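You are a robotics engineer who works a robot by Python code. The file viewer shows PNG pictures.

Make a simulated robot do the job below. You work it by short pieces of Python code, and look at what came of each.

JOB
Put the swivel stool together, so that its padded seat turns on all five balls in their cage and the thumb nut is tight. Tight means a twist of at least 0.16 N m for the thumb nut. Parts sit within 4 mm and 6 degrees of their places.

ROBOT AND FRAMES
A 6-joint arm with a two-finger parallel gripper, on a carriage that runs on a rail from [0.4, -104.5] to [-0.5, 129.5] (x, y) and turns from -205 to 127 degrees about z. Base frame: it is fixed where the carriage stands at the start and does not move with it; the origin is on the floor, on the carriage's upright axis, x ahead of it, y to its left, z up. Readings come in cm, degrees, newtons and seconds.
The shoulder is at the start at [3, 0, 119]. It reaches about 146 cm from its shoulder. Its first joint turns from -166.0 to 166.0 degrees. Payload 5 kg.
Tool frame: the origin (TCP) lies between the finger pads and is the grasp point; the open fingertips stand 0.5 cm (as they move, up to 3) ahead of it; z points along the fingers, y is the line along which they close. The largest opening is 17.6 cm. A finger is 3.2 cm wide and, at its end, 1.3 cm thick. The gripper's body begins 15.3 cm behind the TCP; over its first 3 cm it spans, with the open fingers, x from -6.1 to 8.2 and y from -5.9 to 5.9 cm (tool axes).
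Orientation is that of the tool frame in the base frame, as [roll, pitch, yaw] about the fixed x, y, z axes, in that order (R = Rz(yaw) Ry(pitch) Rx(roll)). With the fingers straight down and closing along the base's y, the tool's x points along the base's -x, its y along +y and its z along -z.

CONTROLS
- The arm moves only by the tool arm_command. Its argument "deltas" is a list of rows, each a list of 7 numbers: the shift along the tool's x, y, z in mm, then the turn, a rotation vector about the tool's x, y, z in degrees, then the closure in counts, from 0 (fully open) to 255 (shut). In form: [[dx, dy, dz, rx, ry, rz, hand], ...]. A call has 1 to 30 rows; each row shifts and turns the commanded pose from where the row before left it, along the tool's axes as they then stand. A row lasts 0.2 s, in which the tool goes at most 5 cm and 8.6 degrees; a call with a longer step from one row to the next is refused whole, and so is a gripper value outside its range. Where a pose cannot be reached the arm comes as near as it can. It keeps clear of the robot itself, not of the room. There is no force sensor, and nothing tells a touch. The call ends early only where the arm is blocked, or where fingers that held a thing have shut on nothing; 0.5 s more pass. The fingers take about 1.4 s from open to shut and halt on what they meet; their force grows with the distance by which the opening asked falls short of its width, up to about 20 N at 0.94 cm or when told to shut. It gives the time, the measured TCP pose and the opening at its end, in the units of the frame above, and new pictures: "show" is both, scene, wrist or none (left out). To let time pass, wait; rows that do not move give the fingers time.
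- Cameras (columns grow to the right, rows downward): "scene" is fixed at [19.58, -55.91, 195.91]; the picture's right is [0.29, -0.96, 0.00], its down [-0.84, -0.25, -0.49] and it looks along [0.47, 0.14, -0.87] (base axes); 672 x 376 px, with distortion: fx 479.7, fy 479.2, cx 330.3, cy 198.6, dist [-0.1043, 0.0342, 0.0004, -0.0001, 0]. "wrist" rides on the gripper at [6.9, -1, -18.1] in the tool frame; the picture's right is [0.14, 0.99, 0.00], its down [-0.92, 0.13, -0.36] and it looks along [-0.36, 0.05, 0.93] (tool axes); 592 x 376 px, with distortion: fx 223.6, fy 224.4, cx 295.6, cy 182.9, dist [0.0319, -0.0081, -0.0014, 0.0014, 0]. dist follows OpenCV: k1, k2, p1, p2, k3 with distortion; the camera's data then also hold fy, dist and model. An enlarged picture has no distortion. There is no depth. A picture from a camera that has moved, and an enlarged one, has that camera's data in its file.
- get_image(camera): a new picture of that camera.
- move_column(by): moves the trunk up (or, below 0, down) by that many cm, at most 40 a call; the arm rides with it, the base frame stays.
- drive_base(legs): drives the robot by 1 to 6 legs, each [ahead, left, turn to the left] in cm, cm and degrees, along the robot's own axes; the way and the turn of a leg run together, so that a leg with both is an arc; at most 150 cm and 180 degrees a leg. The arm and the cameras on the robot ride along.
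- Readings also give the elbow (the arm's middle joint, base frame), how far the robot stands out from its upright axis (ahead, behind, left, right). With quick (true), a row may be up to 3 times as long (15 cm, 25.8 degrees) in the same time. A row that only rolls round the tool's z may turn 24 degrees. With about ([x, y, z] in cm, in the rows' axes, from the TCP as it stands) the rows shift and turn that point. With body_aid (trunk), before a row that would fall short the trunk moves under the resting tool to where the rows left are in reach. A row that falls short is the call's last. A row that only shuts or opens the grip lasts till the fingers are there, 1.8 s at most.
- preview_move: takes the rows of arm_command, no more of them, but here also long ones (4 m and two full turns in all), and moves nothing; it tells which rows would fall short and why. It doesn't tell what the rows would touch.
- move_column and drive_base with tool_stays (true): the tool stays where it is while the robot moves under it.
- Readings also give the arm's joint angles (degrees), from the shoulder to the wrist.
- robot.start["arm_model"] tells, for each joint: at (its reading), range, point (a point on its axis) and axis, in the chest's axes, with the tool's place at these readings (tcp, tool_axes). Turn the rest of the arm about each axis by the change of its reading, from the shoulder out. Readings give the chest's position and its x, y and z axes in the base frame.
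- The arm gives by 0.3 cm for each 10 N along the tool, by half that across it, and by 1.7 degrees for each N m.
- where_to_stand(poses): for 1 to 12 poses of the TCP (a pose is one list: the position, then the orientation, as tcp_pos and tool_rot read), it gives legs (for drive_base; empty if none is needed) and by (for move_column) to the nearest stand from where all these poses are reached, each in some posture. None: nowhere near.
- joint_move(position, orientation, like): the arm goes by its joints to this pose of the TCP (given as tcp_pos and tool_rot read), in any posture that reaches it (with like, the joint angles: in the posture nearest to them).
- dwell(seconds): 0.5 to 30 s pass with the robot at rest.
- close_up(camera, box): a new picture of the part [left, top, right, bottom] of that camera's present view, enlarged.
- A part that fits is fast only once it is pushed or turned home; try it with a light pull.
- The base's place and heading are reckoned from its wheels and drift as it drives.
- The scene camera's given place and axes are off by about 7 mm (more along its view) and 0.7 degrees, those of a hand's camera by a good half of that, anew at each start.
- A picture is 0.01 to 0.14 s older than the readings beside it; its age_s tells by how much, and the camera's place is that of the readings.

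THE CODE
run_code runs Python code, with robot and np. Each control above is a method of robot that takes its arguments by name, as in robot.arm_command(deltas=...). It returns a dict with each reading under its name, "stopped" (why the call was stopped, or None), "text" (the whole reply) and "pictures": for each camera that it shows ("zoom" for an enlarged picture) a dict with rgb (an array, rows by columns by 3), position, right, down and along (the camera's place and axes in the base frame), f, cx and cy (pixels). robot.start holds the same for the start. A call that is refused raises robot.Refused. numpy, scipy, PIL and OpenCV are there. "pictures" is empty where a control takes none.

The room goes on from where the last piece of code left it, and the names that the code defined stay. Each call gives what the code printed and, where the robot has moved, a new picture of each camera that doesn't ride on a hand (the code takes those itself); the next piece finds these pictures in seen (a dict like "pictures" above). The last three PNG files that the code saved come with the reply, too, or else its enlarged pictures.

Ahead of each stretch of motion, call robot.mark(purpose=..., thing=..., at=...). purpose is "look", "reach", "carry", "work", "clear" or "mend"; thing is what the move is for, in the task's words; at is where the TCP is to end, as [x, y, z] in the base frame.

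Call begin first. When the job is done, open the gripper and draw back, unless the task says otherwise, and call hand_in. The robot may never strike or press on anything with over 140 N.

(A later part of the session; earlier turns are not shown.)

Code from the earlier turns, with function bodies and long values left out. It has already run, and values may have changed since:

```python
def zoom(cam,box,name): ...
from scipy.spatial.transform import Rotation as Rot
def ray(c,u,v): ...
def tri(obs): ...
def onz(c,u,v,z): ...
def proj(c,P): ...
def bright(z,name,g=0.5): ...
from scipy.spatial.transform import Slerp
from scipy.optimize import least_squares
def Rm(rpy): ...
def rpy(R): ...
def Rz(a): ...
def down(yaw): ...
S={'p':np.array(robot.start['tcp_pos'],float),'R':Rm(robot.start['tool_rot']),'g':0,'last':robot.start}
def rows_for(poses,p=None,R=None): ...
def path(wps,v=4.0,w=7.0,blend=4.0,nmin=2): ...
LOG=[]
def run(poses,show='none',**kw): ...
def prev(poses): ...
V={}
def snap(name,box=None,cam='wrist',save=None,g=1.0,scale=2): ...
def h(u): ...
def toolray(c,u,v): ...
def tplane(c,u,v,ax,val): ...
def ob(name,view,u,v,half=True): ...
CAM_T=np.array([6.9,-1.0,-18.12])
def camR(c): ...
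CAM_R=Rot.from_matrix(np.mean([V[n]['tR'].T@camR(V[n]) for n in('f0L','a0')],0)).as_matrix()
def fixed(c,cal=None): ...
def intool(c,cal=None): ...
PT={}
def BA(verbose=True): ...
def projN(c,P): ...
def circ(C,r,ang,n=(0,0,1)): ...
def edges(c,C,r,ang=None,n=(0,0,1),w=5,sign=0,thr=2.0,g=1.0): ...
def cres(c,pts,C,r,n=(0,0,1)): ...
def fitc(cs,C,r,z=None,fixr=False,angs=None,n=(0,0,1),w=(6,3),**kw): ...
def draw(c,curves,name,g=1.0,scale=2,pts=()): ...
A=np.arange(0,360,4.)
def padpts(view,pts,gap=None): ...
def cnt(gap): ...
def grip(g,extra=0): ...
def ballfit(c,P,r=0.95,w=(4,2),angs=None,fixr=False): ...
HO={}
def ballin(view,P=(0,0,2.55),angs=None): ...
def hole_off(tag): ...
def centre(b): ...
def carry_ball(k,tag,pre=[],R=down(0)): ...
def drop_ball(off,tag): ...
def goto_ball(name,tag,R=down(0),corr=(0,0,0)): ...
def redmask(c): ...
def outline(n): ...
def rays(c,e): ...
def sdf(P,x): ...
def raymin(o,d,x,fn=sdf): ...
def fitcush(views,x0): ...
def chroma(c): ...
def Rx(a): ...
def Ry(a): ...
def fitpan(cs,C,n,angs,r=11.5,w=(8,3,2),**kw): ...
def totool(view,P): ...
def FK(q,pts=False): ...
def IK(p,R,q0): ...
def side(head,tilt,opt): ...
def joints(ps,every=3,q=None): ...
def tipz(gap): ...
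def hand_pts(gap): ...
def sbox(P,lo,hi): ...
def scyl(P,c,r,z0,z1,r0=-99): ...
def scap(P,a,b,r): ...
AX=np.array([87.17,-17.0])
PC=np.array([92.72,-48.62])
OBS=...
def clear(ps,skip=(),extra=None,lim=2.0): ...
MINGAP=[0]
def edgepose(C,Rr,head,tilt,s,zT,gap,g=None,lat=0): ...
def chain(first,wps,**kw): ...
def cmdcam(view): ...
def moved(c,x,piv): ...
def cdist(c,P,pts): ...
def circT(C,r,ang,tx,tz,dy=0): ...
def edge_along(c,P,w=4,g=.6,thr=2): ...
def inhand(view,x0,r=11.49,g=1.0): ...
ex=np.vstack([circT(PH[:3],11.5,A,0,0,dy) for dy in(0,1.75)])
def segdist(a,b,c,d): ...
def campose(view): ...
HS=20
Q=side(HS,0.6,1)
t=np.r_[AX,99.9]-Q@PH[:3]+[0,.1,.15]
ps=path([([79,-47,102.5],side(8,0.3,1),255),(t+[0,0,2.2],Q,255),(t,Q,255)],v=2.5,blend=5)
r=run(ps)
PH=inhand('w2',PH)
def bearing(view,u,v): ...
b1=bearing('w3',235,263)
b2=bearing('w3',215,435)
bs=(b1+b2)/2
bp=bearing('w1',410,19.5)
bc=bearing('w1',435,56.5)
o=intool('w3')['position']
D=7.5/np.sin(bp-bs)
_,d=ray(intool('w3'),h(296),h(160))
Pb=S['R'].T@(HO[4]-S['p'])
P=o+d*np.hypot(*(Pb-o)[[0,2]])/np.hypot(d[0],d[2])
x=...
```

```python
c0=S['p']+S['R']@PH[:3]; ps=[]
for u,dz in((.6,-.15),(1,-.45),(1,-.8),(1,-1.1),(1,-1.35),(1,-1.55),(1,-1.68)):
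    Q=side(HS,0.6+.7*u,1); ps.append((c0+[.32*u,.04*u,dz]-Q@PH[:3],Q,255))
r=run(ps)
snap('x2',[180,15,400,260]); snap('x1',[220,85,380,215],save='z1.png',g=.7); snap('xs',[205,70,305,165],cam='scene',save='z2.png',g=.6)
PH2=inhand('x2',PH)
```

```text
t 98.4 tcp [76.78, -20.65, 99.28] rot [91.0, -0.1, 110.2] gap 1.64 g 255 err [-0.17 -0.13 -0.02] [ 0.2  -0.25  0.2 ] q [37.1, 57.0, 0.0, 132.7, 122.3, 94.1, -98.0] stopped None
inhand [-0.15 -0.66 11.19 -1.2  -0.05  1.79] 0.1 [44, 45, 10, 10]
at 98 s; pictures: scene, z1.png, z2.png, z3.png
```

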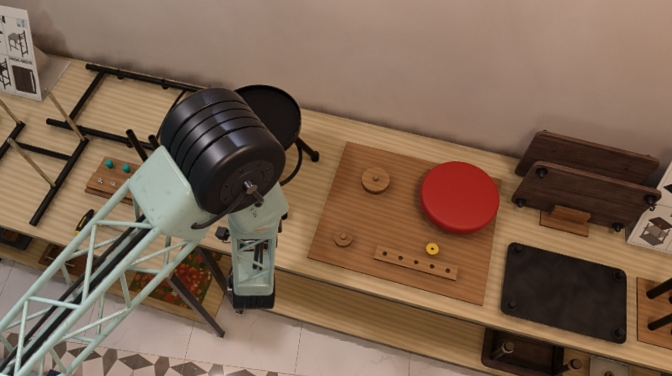

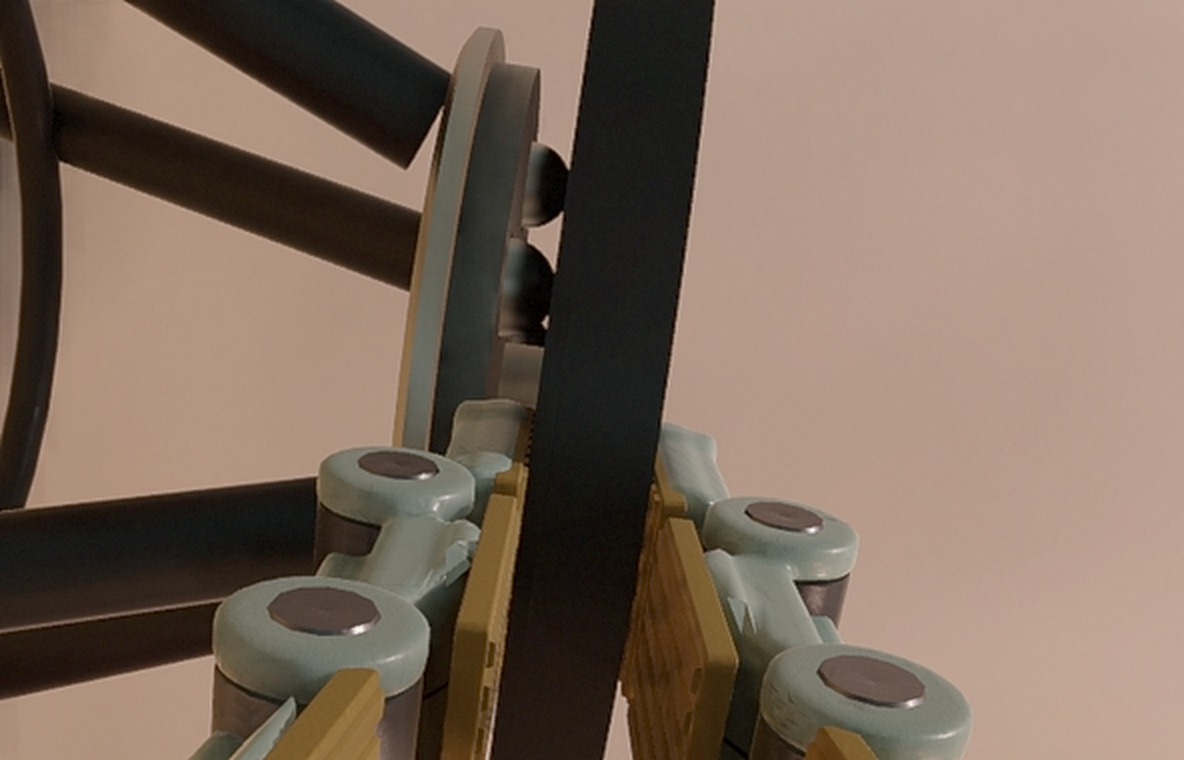

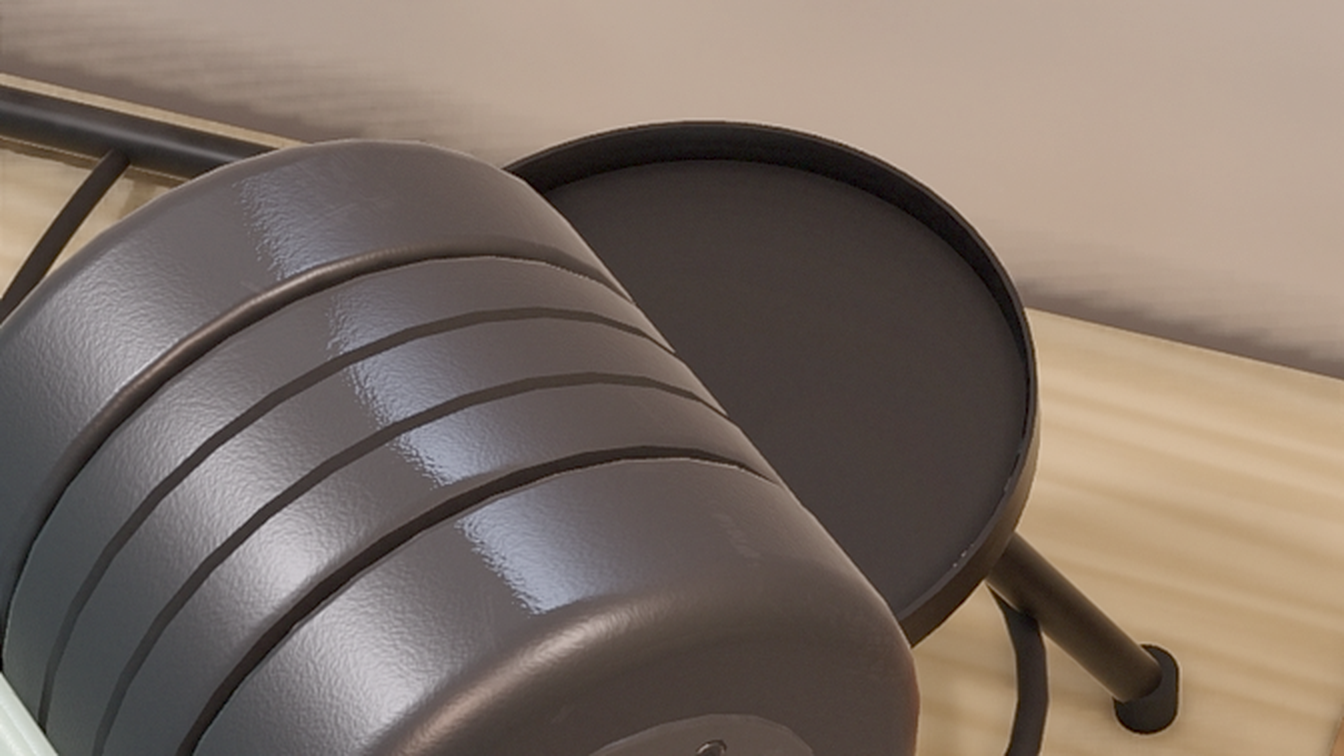

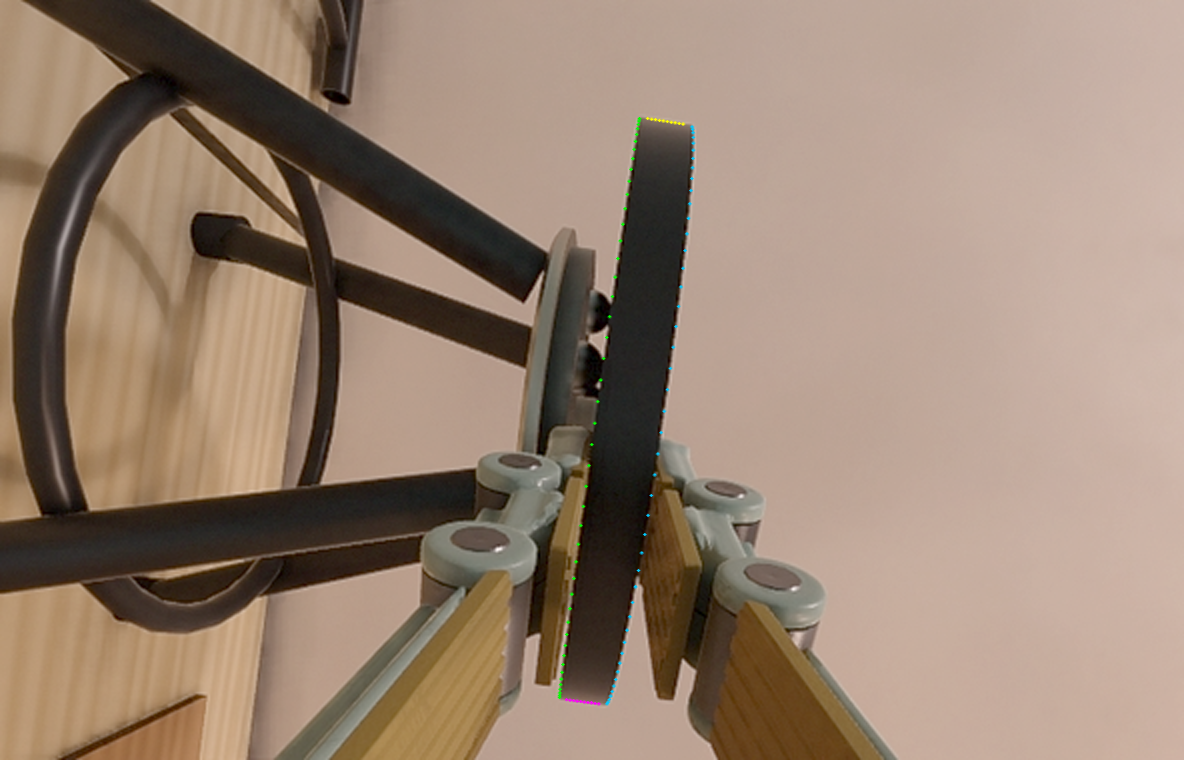

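```python
top=[(380,208),(492,238),(590,310),(650,405),(654,494),(608,555),(517,574),(410,546),(313,478),(251,387),(240,294),(286,229)]
bot=[(534,168),(640,198),(731,267),(784,358),(787,441),(738,502)]
c=fixed('b3'); Tn=np.array([onz(c,h(u),h(v),75.93) for u,v in top]); Cn=Tn.mean(0); print(Cn,np.linalg.norm(Tn-Cn,axis=1).mean(),np.degrees(np.arctan2(*(Tn-Cn)[:,[1,0]].T))%30)
for z in(74.5,74.6): print(z,(np.array([onz(c,h(u),h(v),z) for u,v in bot])-Tn[:6]).mean(0))
print(fitc([fixed(n) for n in('b3','j4','k4','z5')],Cn,.42,sign=1,w=(6,3)))
```

```text
[ 76.22 -68.54  75.93] 1.7057252986839844 [5.05 4.87 5.31 5.15 5.14 5.83 5.   4.68 4.82 5.27 5.04 5.64]
74.5 [ 0.07 -0.14 -1.43]
74.6 [ 0.02 -0.04 -1.33]
(array([ 76.24, -68.58,  75.9 ,   0.42]), 0.23, 218)
at 98 s; pictures: none, as the robot has not moved
```

```python
MINGAP[0]=0
OBS['pan']=lambda P:np.minimum(scyl(P,AX,11.5,98.17,98.5),scyl(P,AX,11.5,98.17,100.0,11.15))
OBS['panstand']=lambda P:np.minimum(scyl(P,PC,4.5,74,76.7),scyl(P,PC,1,74,78))
p=S['p'];Q=S['R']; back=-Q[:,2]*[1,1,0]
rel=[(p,Q,cnt(3.2))]
G=np.array([76.2,-68.5,77.9]); RN=down(-9.85); gn=cnt(4.8)
ps=chain(rel,[(p+back*7.5,Q,cnt(3.4)),([72,-40,97],Rot.from_matrix(RN).__class__.from_matrix(Slerp([0,1],Rot.from_matrix([Q,RN]))(.4).as_matrix()).as_matrix(),cnt(4)),(G+[0,0,8],RN,gn),(G,RN,gn)],v=3.3,w=7.5,blend=3)
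print(len(ps)); clear(ps); joints(ps,4); pv=prev(ps[:30])
```

```text
23
{'table': (1.28, 22, 'tip-1'), 'board': (0.33, 22, 'tip-1'), 'rack': (0.63, 22, 'tip-1'), 'nut': (0.52, 22, 'tip-1'), 'pan': (0.44, 0, 'tip-1'), 'plate': (0.39, 0, 'tip-1')}
0 [ 76.95 -20.52  99.3 ] [ 37.  57.   0. 133. 123.  94. -98.] 0.0
4 [ 70.21 -25.15  99.02] [  46.   55.    0.  135.  112.   88. -101.] 0.0
8 [ 71.64 -37.11  97.39] [ 50.  46.   0. 116.  87.  60. -82.] 0.0
12 [ 73.33 -49.05  93.47] [ 49.  48.   0.  96.  53.  49. -60.] 0.0
16 [ 75.09 -60.98  88.83] [ 45.  55.   0.  76.  19.  51. -40.] 0.0
20 [ 76.2  -68.5   81.13] [ 43.  64.   0.  64.  -0.  52. -33.] 0.0
22 [ 76.2 -68.5  77.9] [ 43.  66.   0.  64.   0.  50. -33.] 0.0
max step 8.854701080356925
every row is in reach
at 98 s; pictures: scene
```

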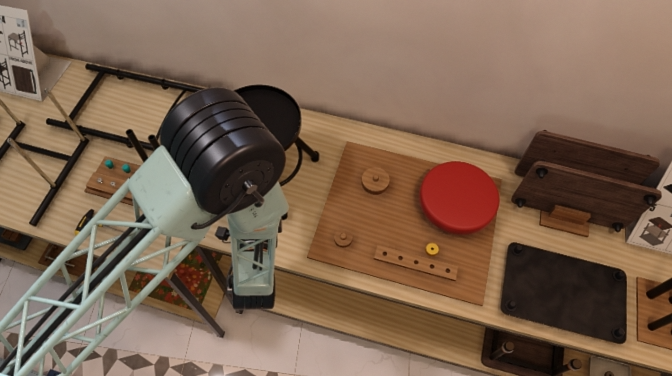

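```python
ps[-1]=(ps[-1][0]+[0,0,.15],RN,gn)
robot.mark(purpose='clear',thing='seat pan',at=list(map(float,p+back*7.5)))
r=run(ps[:1])
robot.mark(purpose='reach',thing='thumb nut',at=list(map(float,G)))
r=run(ps[1:])
snap('y0',save='w.png'); snap('y1',[240,135,360,212],save='z1.png'); snap('ys',[205,70,305,165],cam='scene',save='z2.png',g=.6)
```

```text
t 99.2 tcp [76.77, -20.65, 99.35] rot [91.0, -0.1, 110.1] gap 3.13 g 209 err [-0.18 -0.13  0.05] [ 0.2  -0.25  0.1 ] q [37.2, 57.1, 0.0, 132.8, 122.3, 94.3, -98.2] stopped None
t 104.1 tcp [76.16, -68.77, 78.04] rot [180.0, 0.3, 170.2] gap 4.85 g 185 err [-0.04 -0.27 -0.01] [-0.05 -0.3   0.05] q [43.3, 66.0, 0.0, 63.5, 0.3, 50.3, -33.7] stopped None
at 104 s; pictures: scene, w.png, z1.png, z2.png
```

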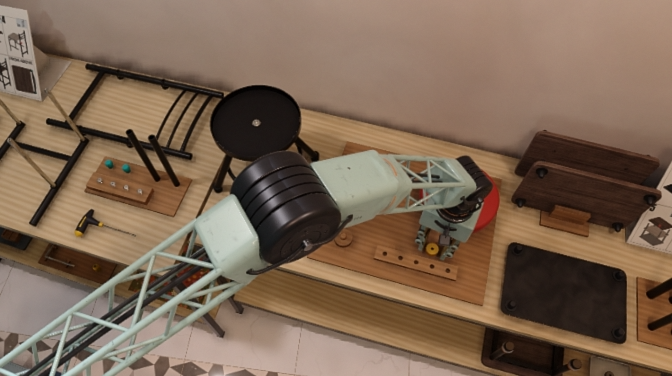

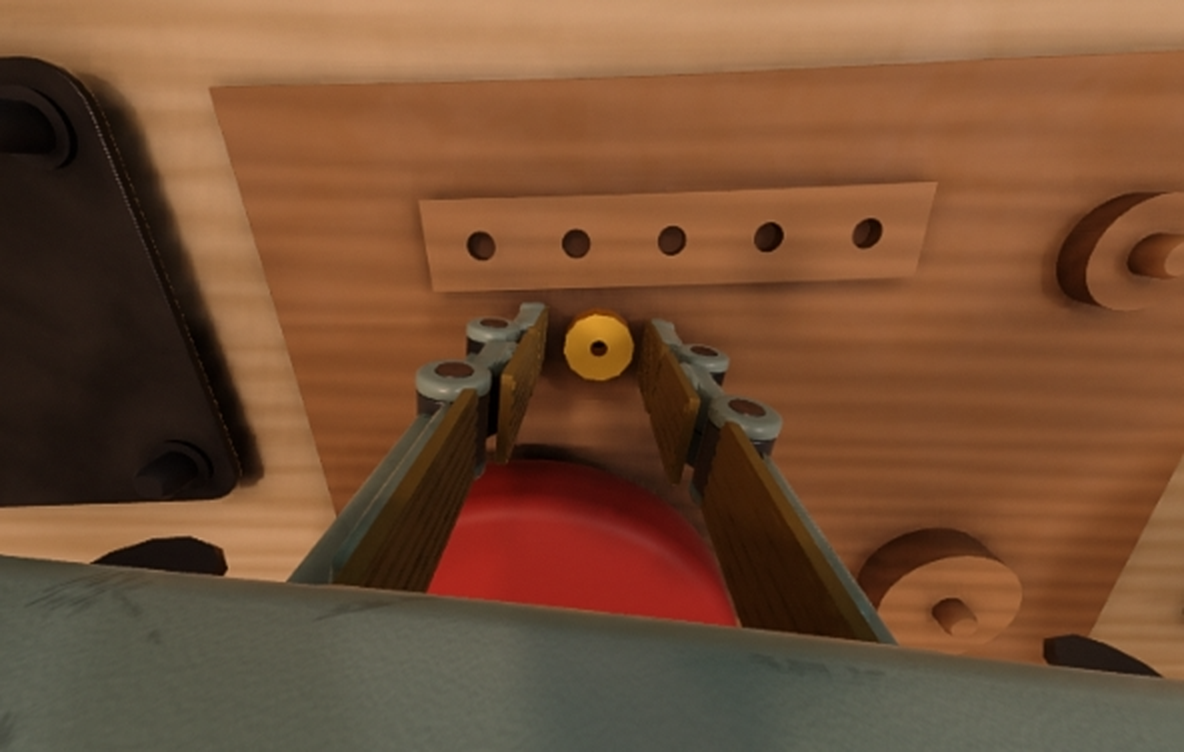

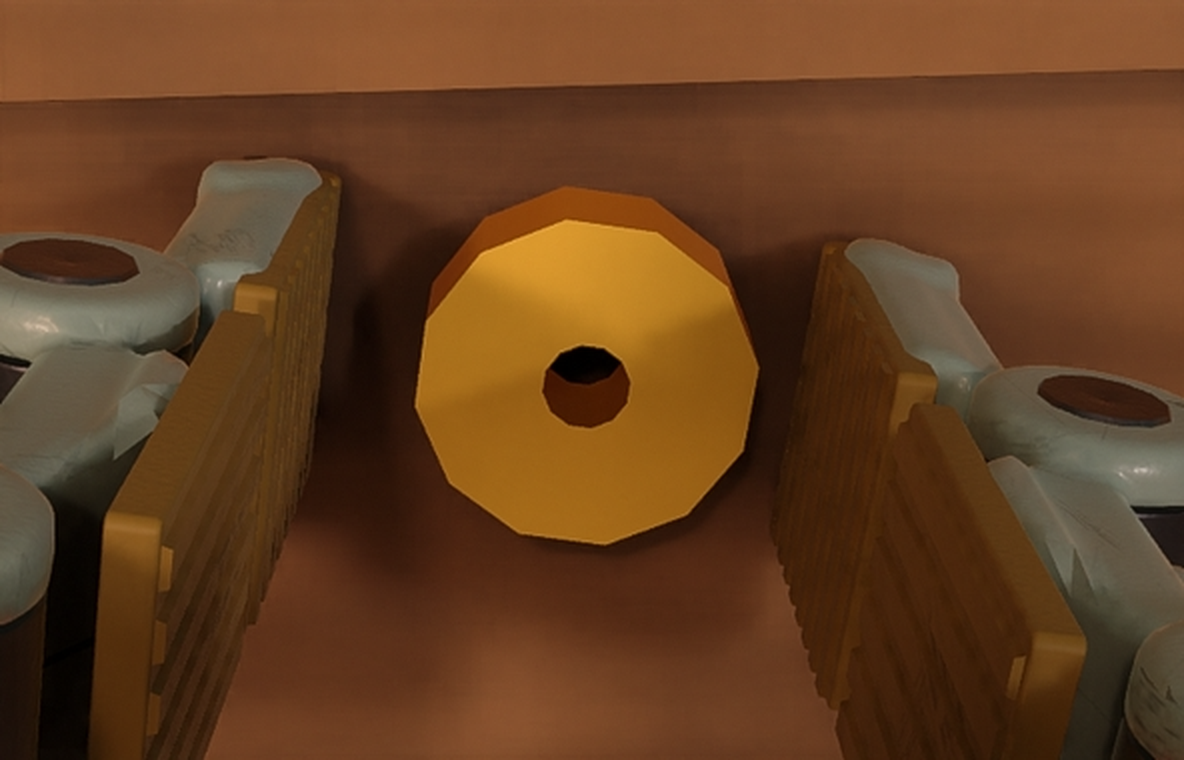

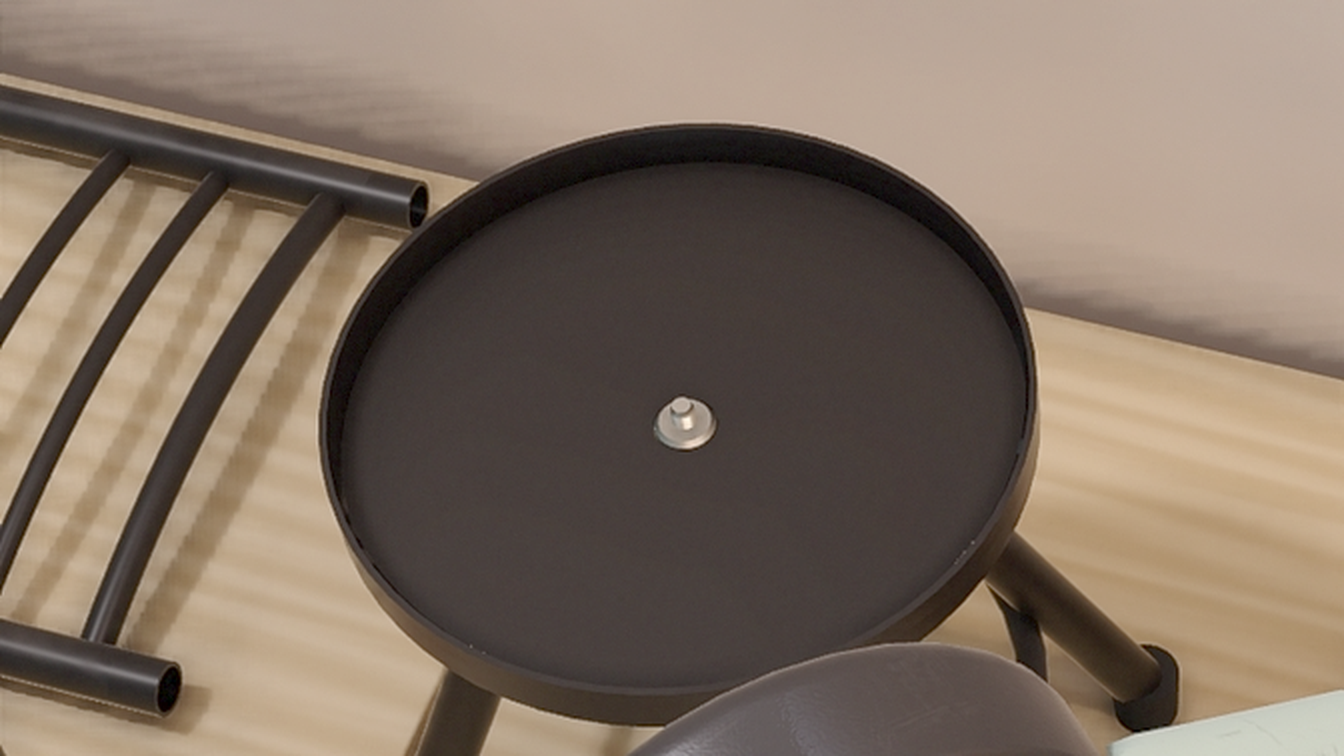

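```python
def nutpoly(x,r=1.7,n=5):
    a=np.radians(x[3]+30*np.arange(13)); Vx=np.c_[x[0]+r*np.cos(a),x[1]+r*np.sin(a),np.full(13,x[2])]
    return [Vx[i]+np.linspace(.2,.8,n)[:,None]*(Vx[i+1]-Vx[i]) for i in range(12)]
def fitnut(view,x0,ws=(8,4,2),skip=(),show=None,cam=None):
    c=intool(view) if cam is None else cam; x=np.array(x0,float)
    for ww in ws:
        E=[edge_along(c,P,ww,1.0) if i not in skip else [] for i,P in enumerate(nutpoly(x))]
        s=least_squares(lambda x:np.concatenate([cdist(c,P,e) for P,e in zip(nutpoly(x),E) if len(e)]),x,loss='cauchy',f_scale=.4); x=s.x
    print('nut',x,np.median(abs(s.fun)).round(2),len(s.fun))
    if show: draw(c,[np.vstack(nutpoly(x))],show)
    return x
q0=onz(intool('y1'),h(587),h(386),2.1)
NX=fitnut('y1',[*q0,15])
snap('y2',[200,215,380,320])
print(fitc([fixed('ys')],[87.1,-17,100],11.49,z=100,fixr=True,angs=[np.arange(-75,110,2)],sign=1,w=(6,2)), onz(fixed('ys'),h(681),h(403),99.18))
```

```text
nut [ 0.01  0.23  2.18 15.19] 0.09 60
(array([ 87.01, -17.1 , 100.  ,  11.49]), 0.17, 92) [ 87.32 -16.94  99.18]
at 104 s; pictures: 212_zoom.png
```

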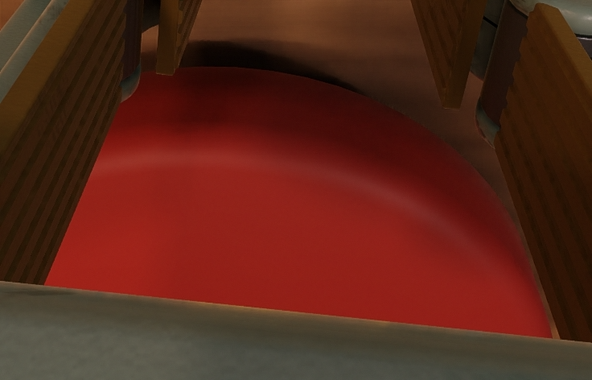

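```python
snap('ys2',[244,112,270,134],cam='scene',save='z3.png',g=.7)
gN=216
p=S['p']+S['R']@[0.01,.23,.18]
r=run([(p,RN,cnt(4.0)),(p,RN,gN)])
snap('y3',[240,135,360,212]); NX=fitnut('y3',[0,0,2.0,15])
YAW0=148
if 3.0<r['finger_gap']<3.5:
    robot.mark(purpose='carry',thing='thumb nut',at=[87.15,-16.95,102.4])
    t=np.array([87.14,-16.92,103.2])
    ps=path([(p+[0,0,7],RN,gN),([79,-46,104],down(70),gN),(t+[0,0,5],down(YAW0),gN),(t,down(YAW0),gN)],v=3.5,w=8.2,blend=4)
    MINGAP[0]=3.28; clear(ps,skip=('nut',)); joints(ps,6)
    r=run(ps)
snap('A0',save='w.png',g=.7); snap('A1',[240,135,360,212],save='z1.png',g=.7); snap('A2',[100,10,500,320]); snap('As',[222,85,292,150],cam='scene',save='z2.png',g=.7)
```

```text
t 104.7 tcp [76.29, -68.39, 77.72] rot [180.0, 0.3, 170.2] gap 3.29 g 216 err [ 0.06 -0.12 -0.15] [-0.05 -0.3   0.05] q [43.1, 66.0, 0.0, 64.0, 0.3, 49.8, -33.5] stopped None
nut [ 0.    0.    1.96 15.03] 0.1 60
{'board': (1.44, 0, 'tip-1'), 'rack': (0.9, 0, 'tip-1'), 'pan': (1.7, 24, 'tip-1'), 'balls': (1.12, 24, 'tip+1')}
0 [ 76.23 -68.27  79.02] [ 43.  65.   0.  64.  -0.  51. -33.] 0.0
6 [ 77.34 -59.31  92.56] [ 39.  54.   0.  74.  -0.  53. -61.] 0.0
12 [ 79.22 -45.53 103.68] [  31.   43.    0.   82.   -0.   55. -102.] 0.0
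18 [ 84.14 -27.62 106.65] [  19.   39.    0.   86.    0.   55. -138.] 0.0
24 [ 87.14 -16.92 103.2 ] [  11.   41.    0.   87.    0.   52. -159.] 0.0
max step 7.07198789221998
t 110.2 tcp [86.83, -16.83, 103.49] rot [-179.5, -0.1, -32.1] gap 3.29 g 216 err [-0.31  0.09  0.29] [ 0.37 -0.35 -0.1 ] q [11.6, 40.4, 0.0, 87.6, 0.6, 51.8, -160.0] stopped None
at 110 s; pictures: scene, w.png, z1.png, z2.png
```

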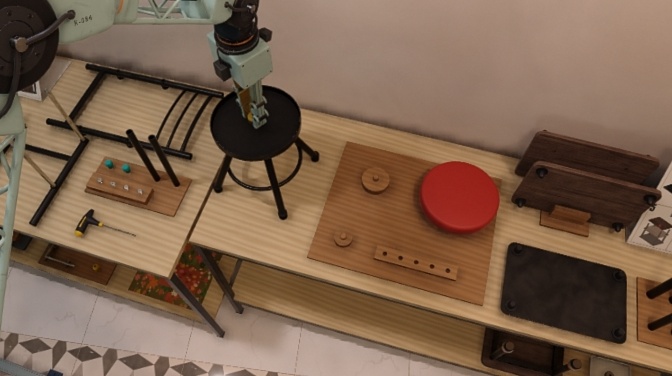

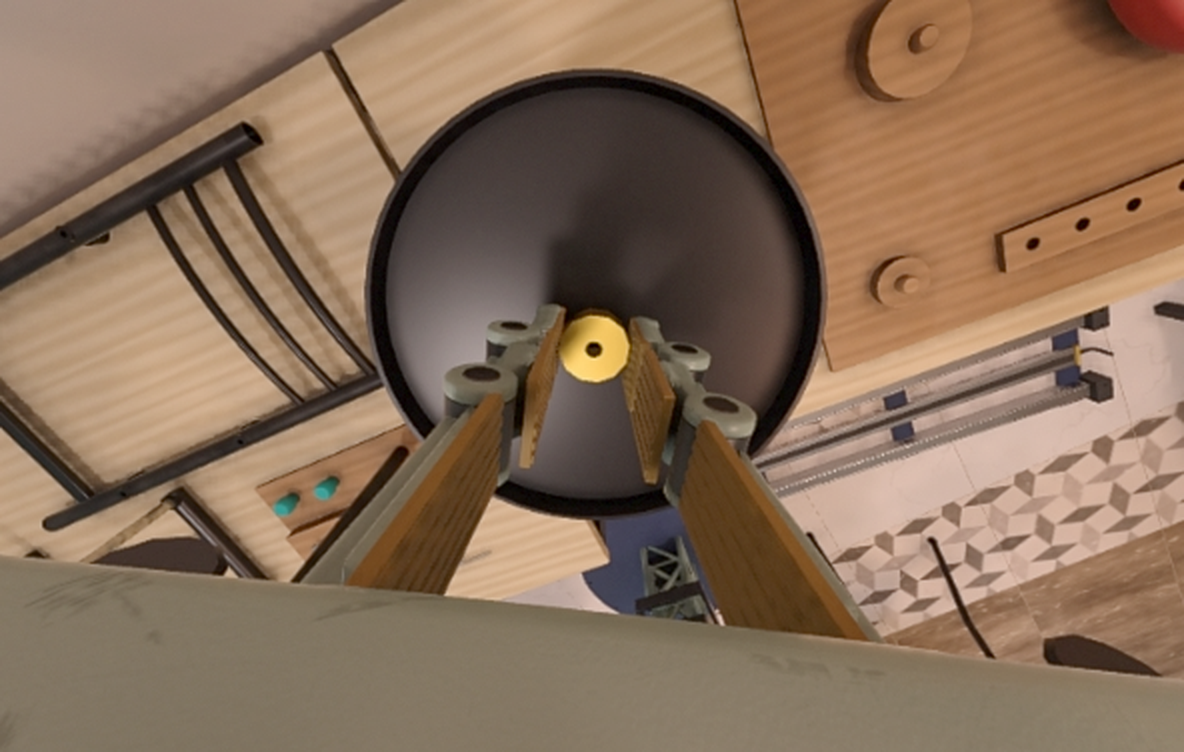

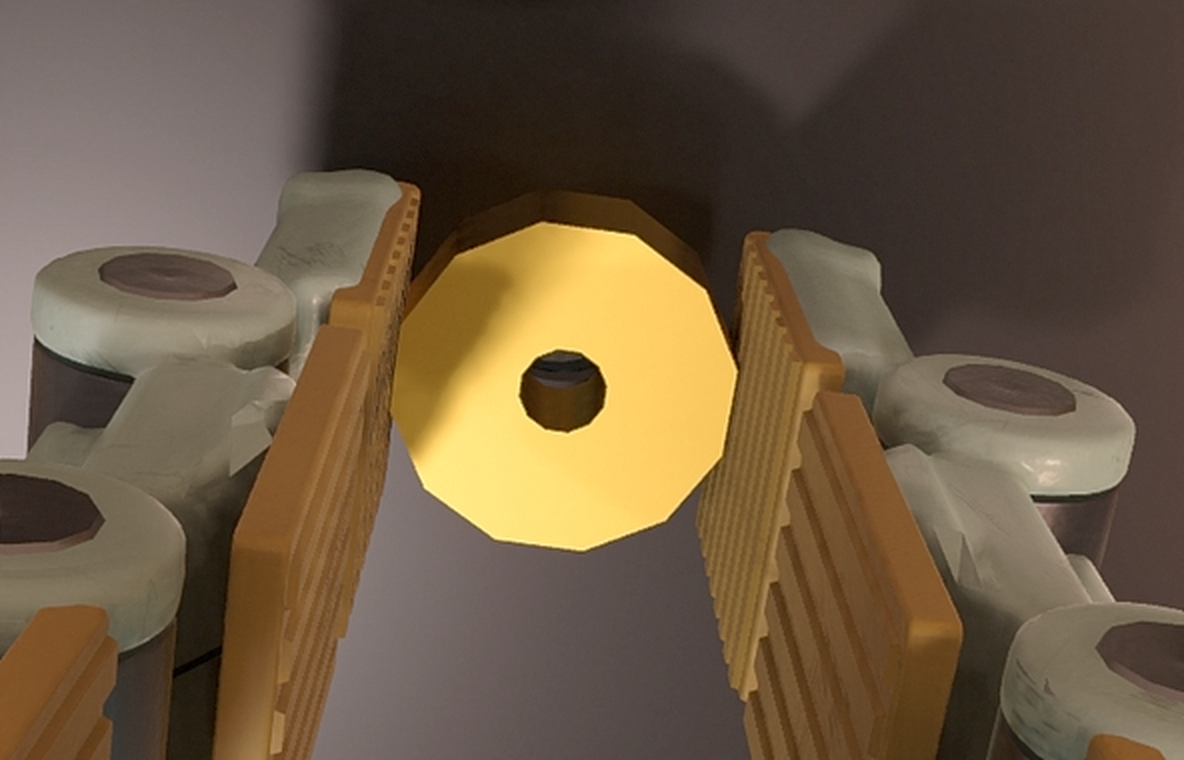

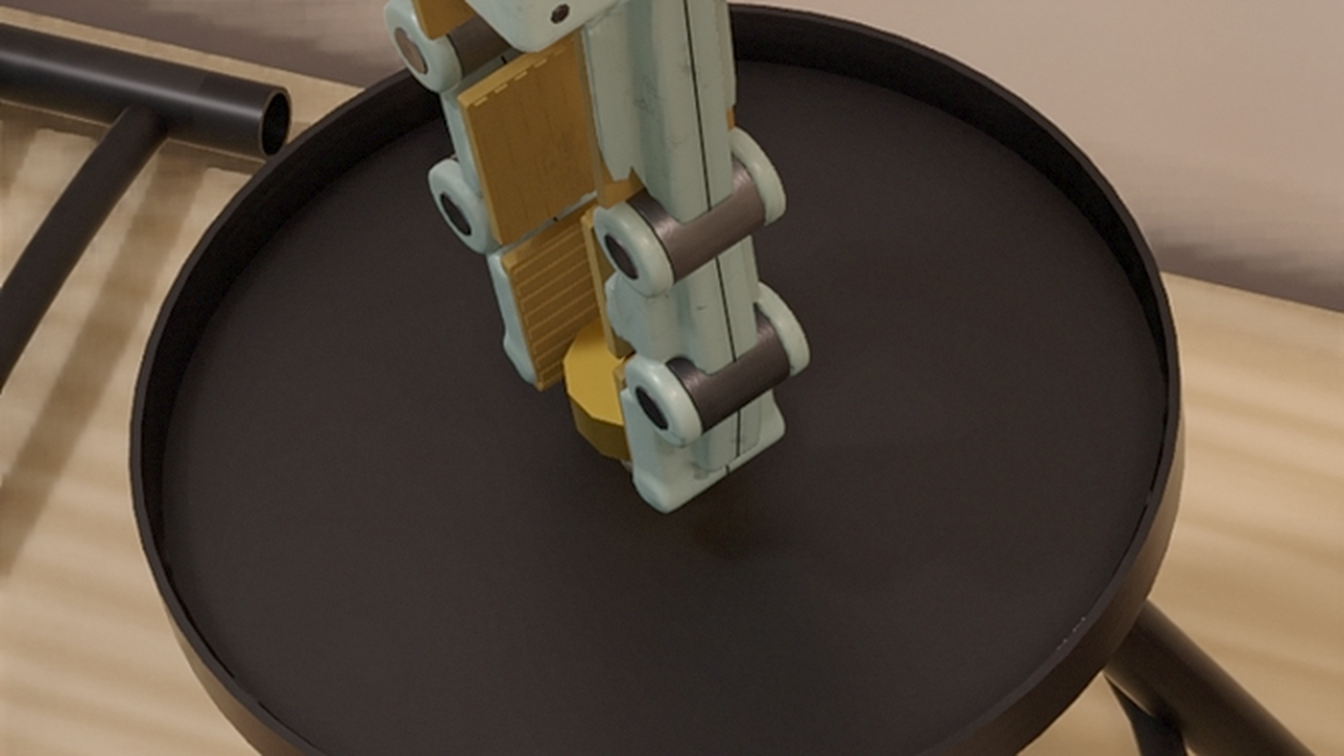

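```python
NX=fitnut('A1',NX,ws=(3,2))
RA=np.r_[np.arange(-120,121,3),np.arange(160,200,2)]
def pantool(view,z0,show=None):
    C,n=fitpan([intool(view)],[0,0,z0],[0,0,1],[RA],r=11.49,w=(7,3,2),sign=1,thr=8)
    if show: draw(intool(view),[circ(C,11.49,A,n)],show,.7)
    return C,n
Ca,na=pantool('A2',3.4,'z1.png')
print(fitc([intool('A2')],Ca,11.49,fixr=True,angs=[RA],sign=1,thr=8,w=(3,2),n=campose('A2')[1].T@[0,0,-1]))
print('up in tool',np.degrees(campose('A2')[1].T@[0,0,-1])[:2],campose('A2')[0],FK(S['last']['joint angles'])[0],S['last']['chest position'])
c=fixed('ys2'); 
print(fitc([c],[87.2,-17,98.42],1.07,z=98.42,sign=1,w=(3,2),g=.5,thr=1), onz(c,*projN(c,[87.25,-17,99.18])[0],99.18))
draw(c,[circ([87.25,-17,99.18],.3,A[::4]),circ([87.25,-17,98.38],.85,A[::3]),circ([87.25,-17,98.35],1.07,A[::3])],'z2.png',.6)
```

```text
nut [ 0.01  0.    1.94 14.95] 0.1 60
C [ 0.16 -0.03  3.42] tilt deg [0.28 0.14] res 0.07 86
(array([ 0.19, -0.05,  3.44, 11.49]), 0.09, 84)
up in tool [-0.01  0.45] [ 86.77 -16.94 103.44] [ 86.79 -16.93 103.51] [0.05, -0.0, 115.57]
(array([ 87.21, -16.99,  98.42,   1.03]), 0.39, 28) [ 87.25 -17.    99.18]
at 110 s; pictures: z1.png, z2.png
```

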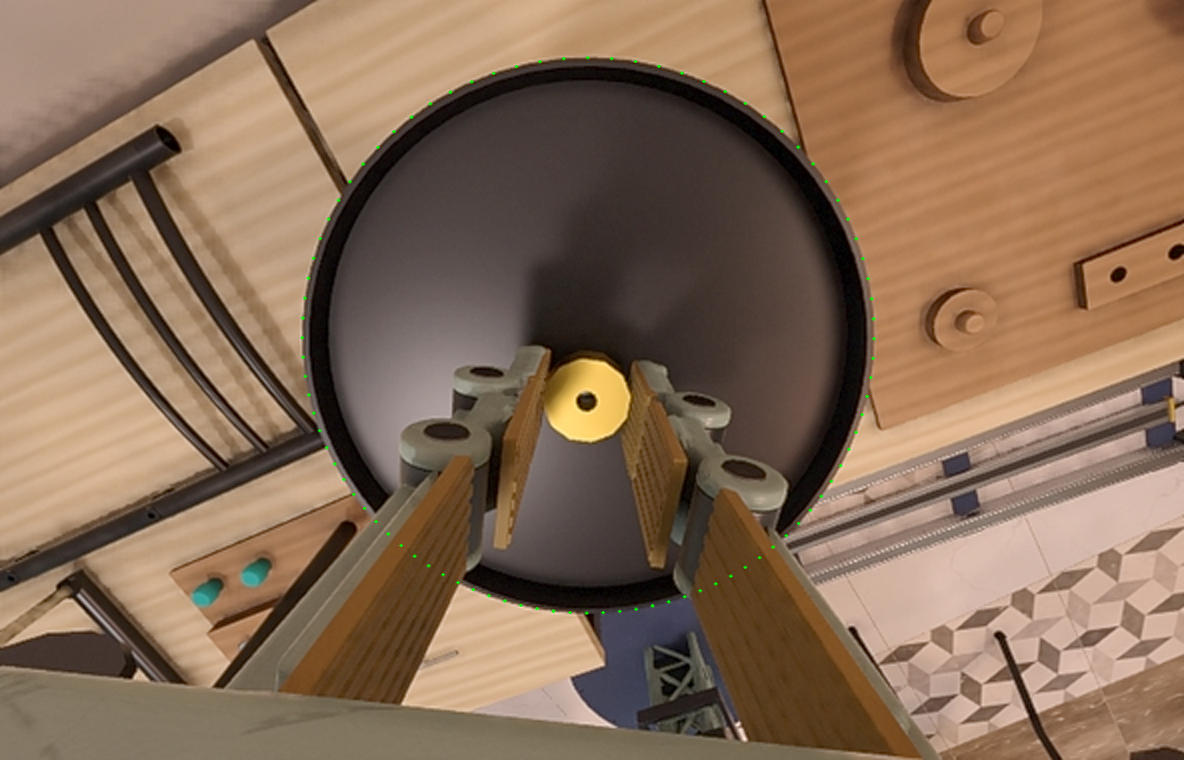

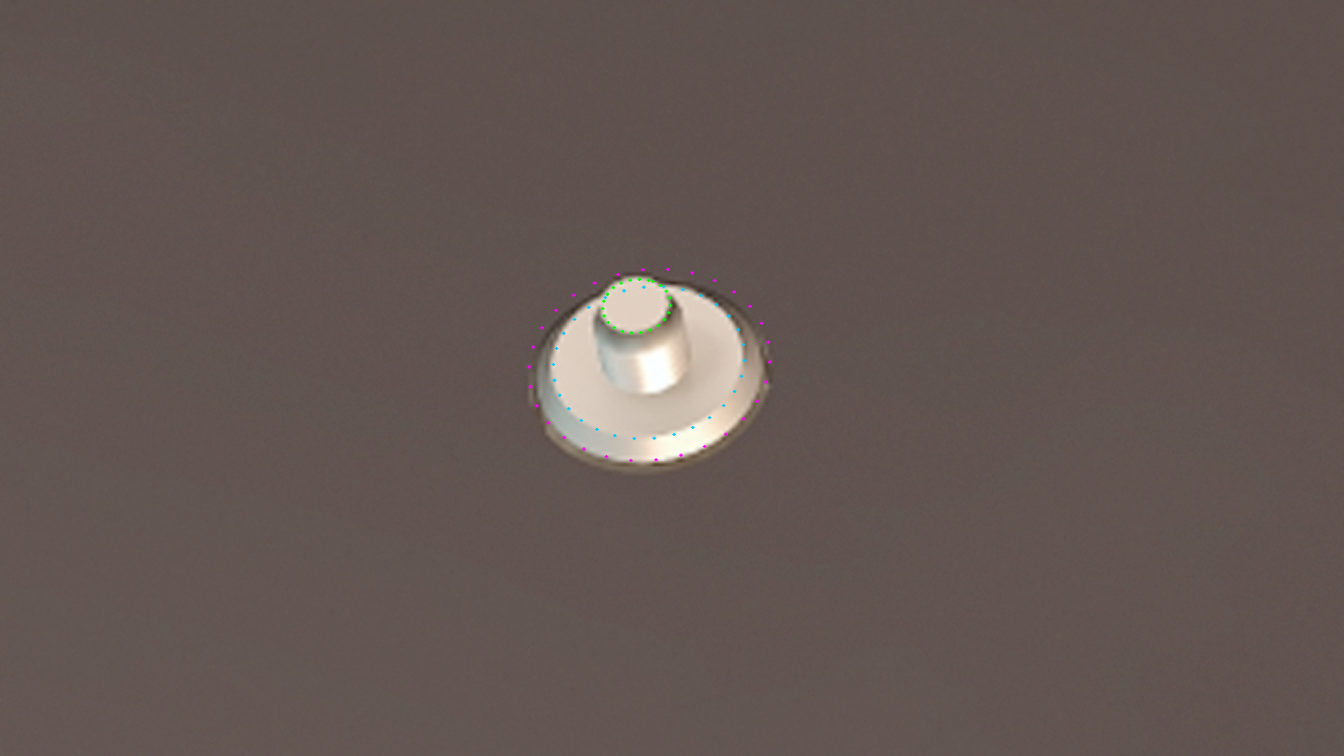

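```python
p0=S['p'].copy();Q=S['R']
r=run([(p0+Q@[.19,-.03,z],Q,gN) for z in(.3,.6,.72)])
def look_nut(tag,z0,nx=None,save=True):
    snap(tag+'1',[240,135,360,212],save='z1.png' if save else None,g=.7); snap(tag+'2',[100,10,500,320])
    x=fitnut(tag+'1',NX if nx is None else nx,ws=(6,3,2)); C,n=pantool(tag+'2',z0,'z2.png' if save else None)
    print('nut top below rim',round(x[2]-C[2],3),'offset',C[:2]-x[:2]); return x,C
xB,CB=look_nut('B',2.7)
```

```text
t 111.1 tcp [87.02, -17.08, 102.76] rot [-179.5, 0.0, -32.1] gap 3.29 g 216 err [-0.3  -0.08  0.28] [ 0.42 -0.27 -0.1 ] q [11.7, 41.0, 0.0, 87.4, 0.5, 51.5, -160.0] stopped None
nut [ 0.01  0.    1.95 14.98] 0.09 60
C [-0.15 -0.03  2.74] tilt deg [0.29 0.14] res 0.06 86
nut top below rim -0.794 offset [-0.16 -0.04]
at 111 s; pictures: scene, z1.png, z2.png
```

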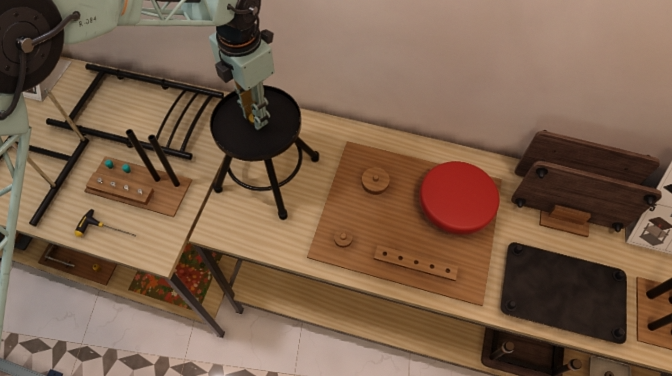

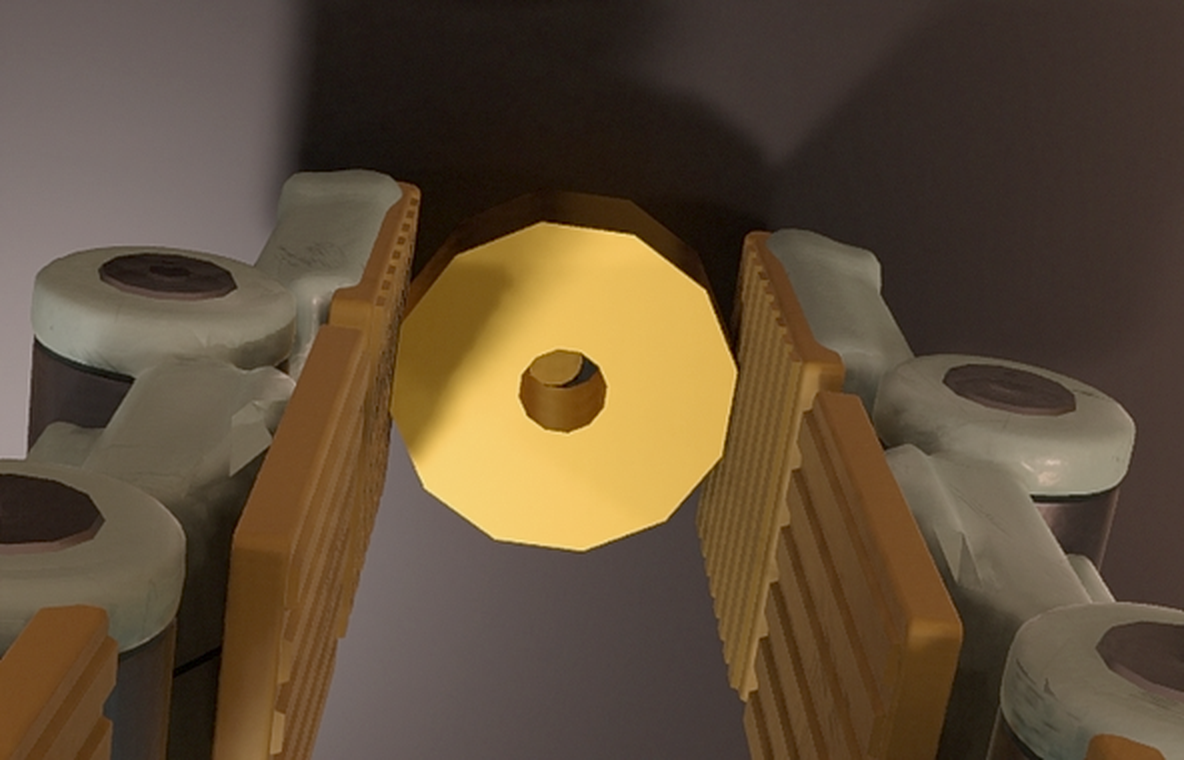

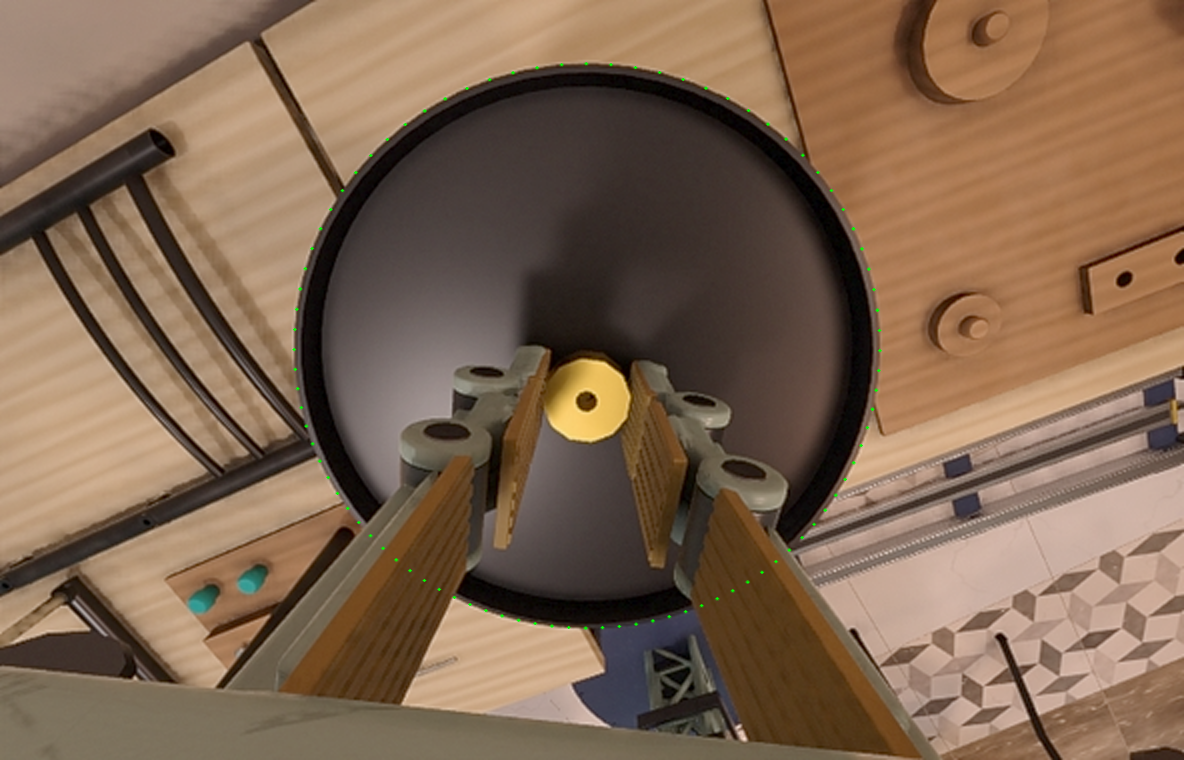

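```python
snap('B3',[282,162,312,184])
c=intool('B3'); q=onz(intool('B1'),h(552),h(360),3.36); print(q)
draw(c,[circ(q,.3,A[::2]),circ([.01,0,3.25],.42,A[::2]),circ([.01,0,1.95],.42,A[::2])],'z1.png',.6)
```

```text
[-0.15 -0.08  3.36]
at 111 s; pictures: z1.png
```

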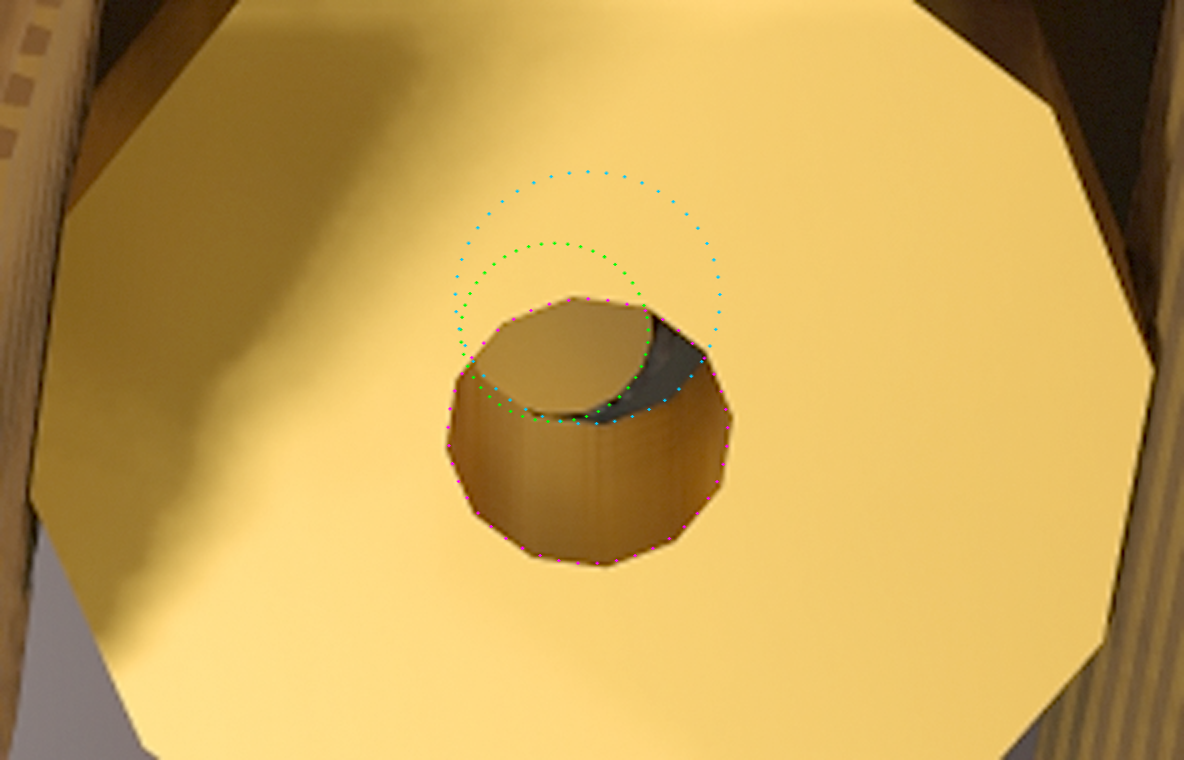

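```python
p0=S['p'].copy();Q=S['R']
r=run([(p0+Q@[-.11,-.07,z],Q,gN) for z in(.04,.15,.3,.45)])
xC,CC=look_nut('C',2.3); snap('C3',[282,162,312,184],save='z3.png',g=.6)
```

```text
t 112.1 tcp [87.02, -16.89, 102.36] rot [-179.5, 0.0, -32.1] gap 3.29 g 216 err [-0.24 -0.01  0.33] [ 0.42 -0.27 -0.1 ] q [11.6, 41.1, 0.0, 87.6, 0.6, 51.2, -160.0] stopped None
nut [ 0.02 -0.01  1.96 15.18] 0.09 60
C [-0.04  0.05  2.45] tilt deg [0.22 0.2 ] res 0.07 89
nut top below rim -0.495 offset [-0.06  0.05]
at 112 s; pictures: scene, z1.png, z2.png, z3.png
```

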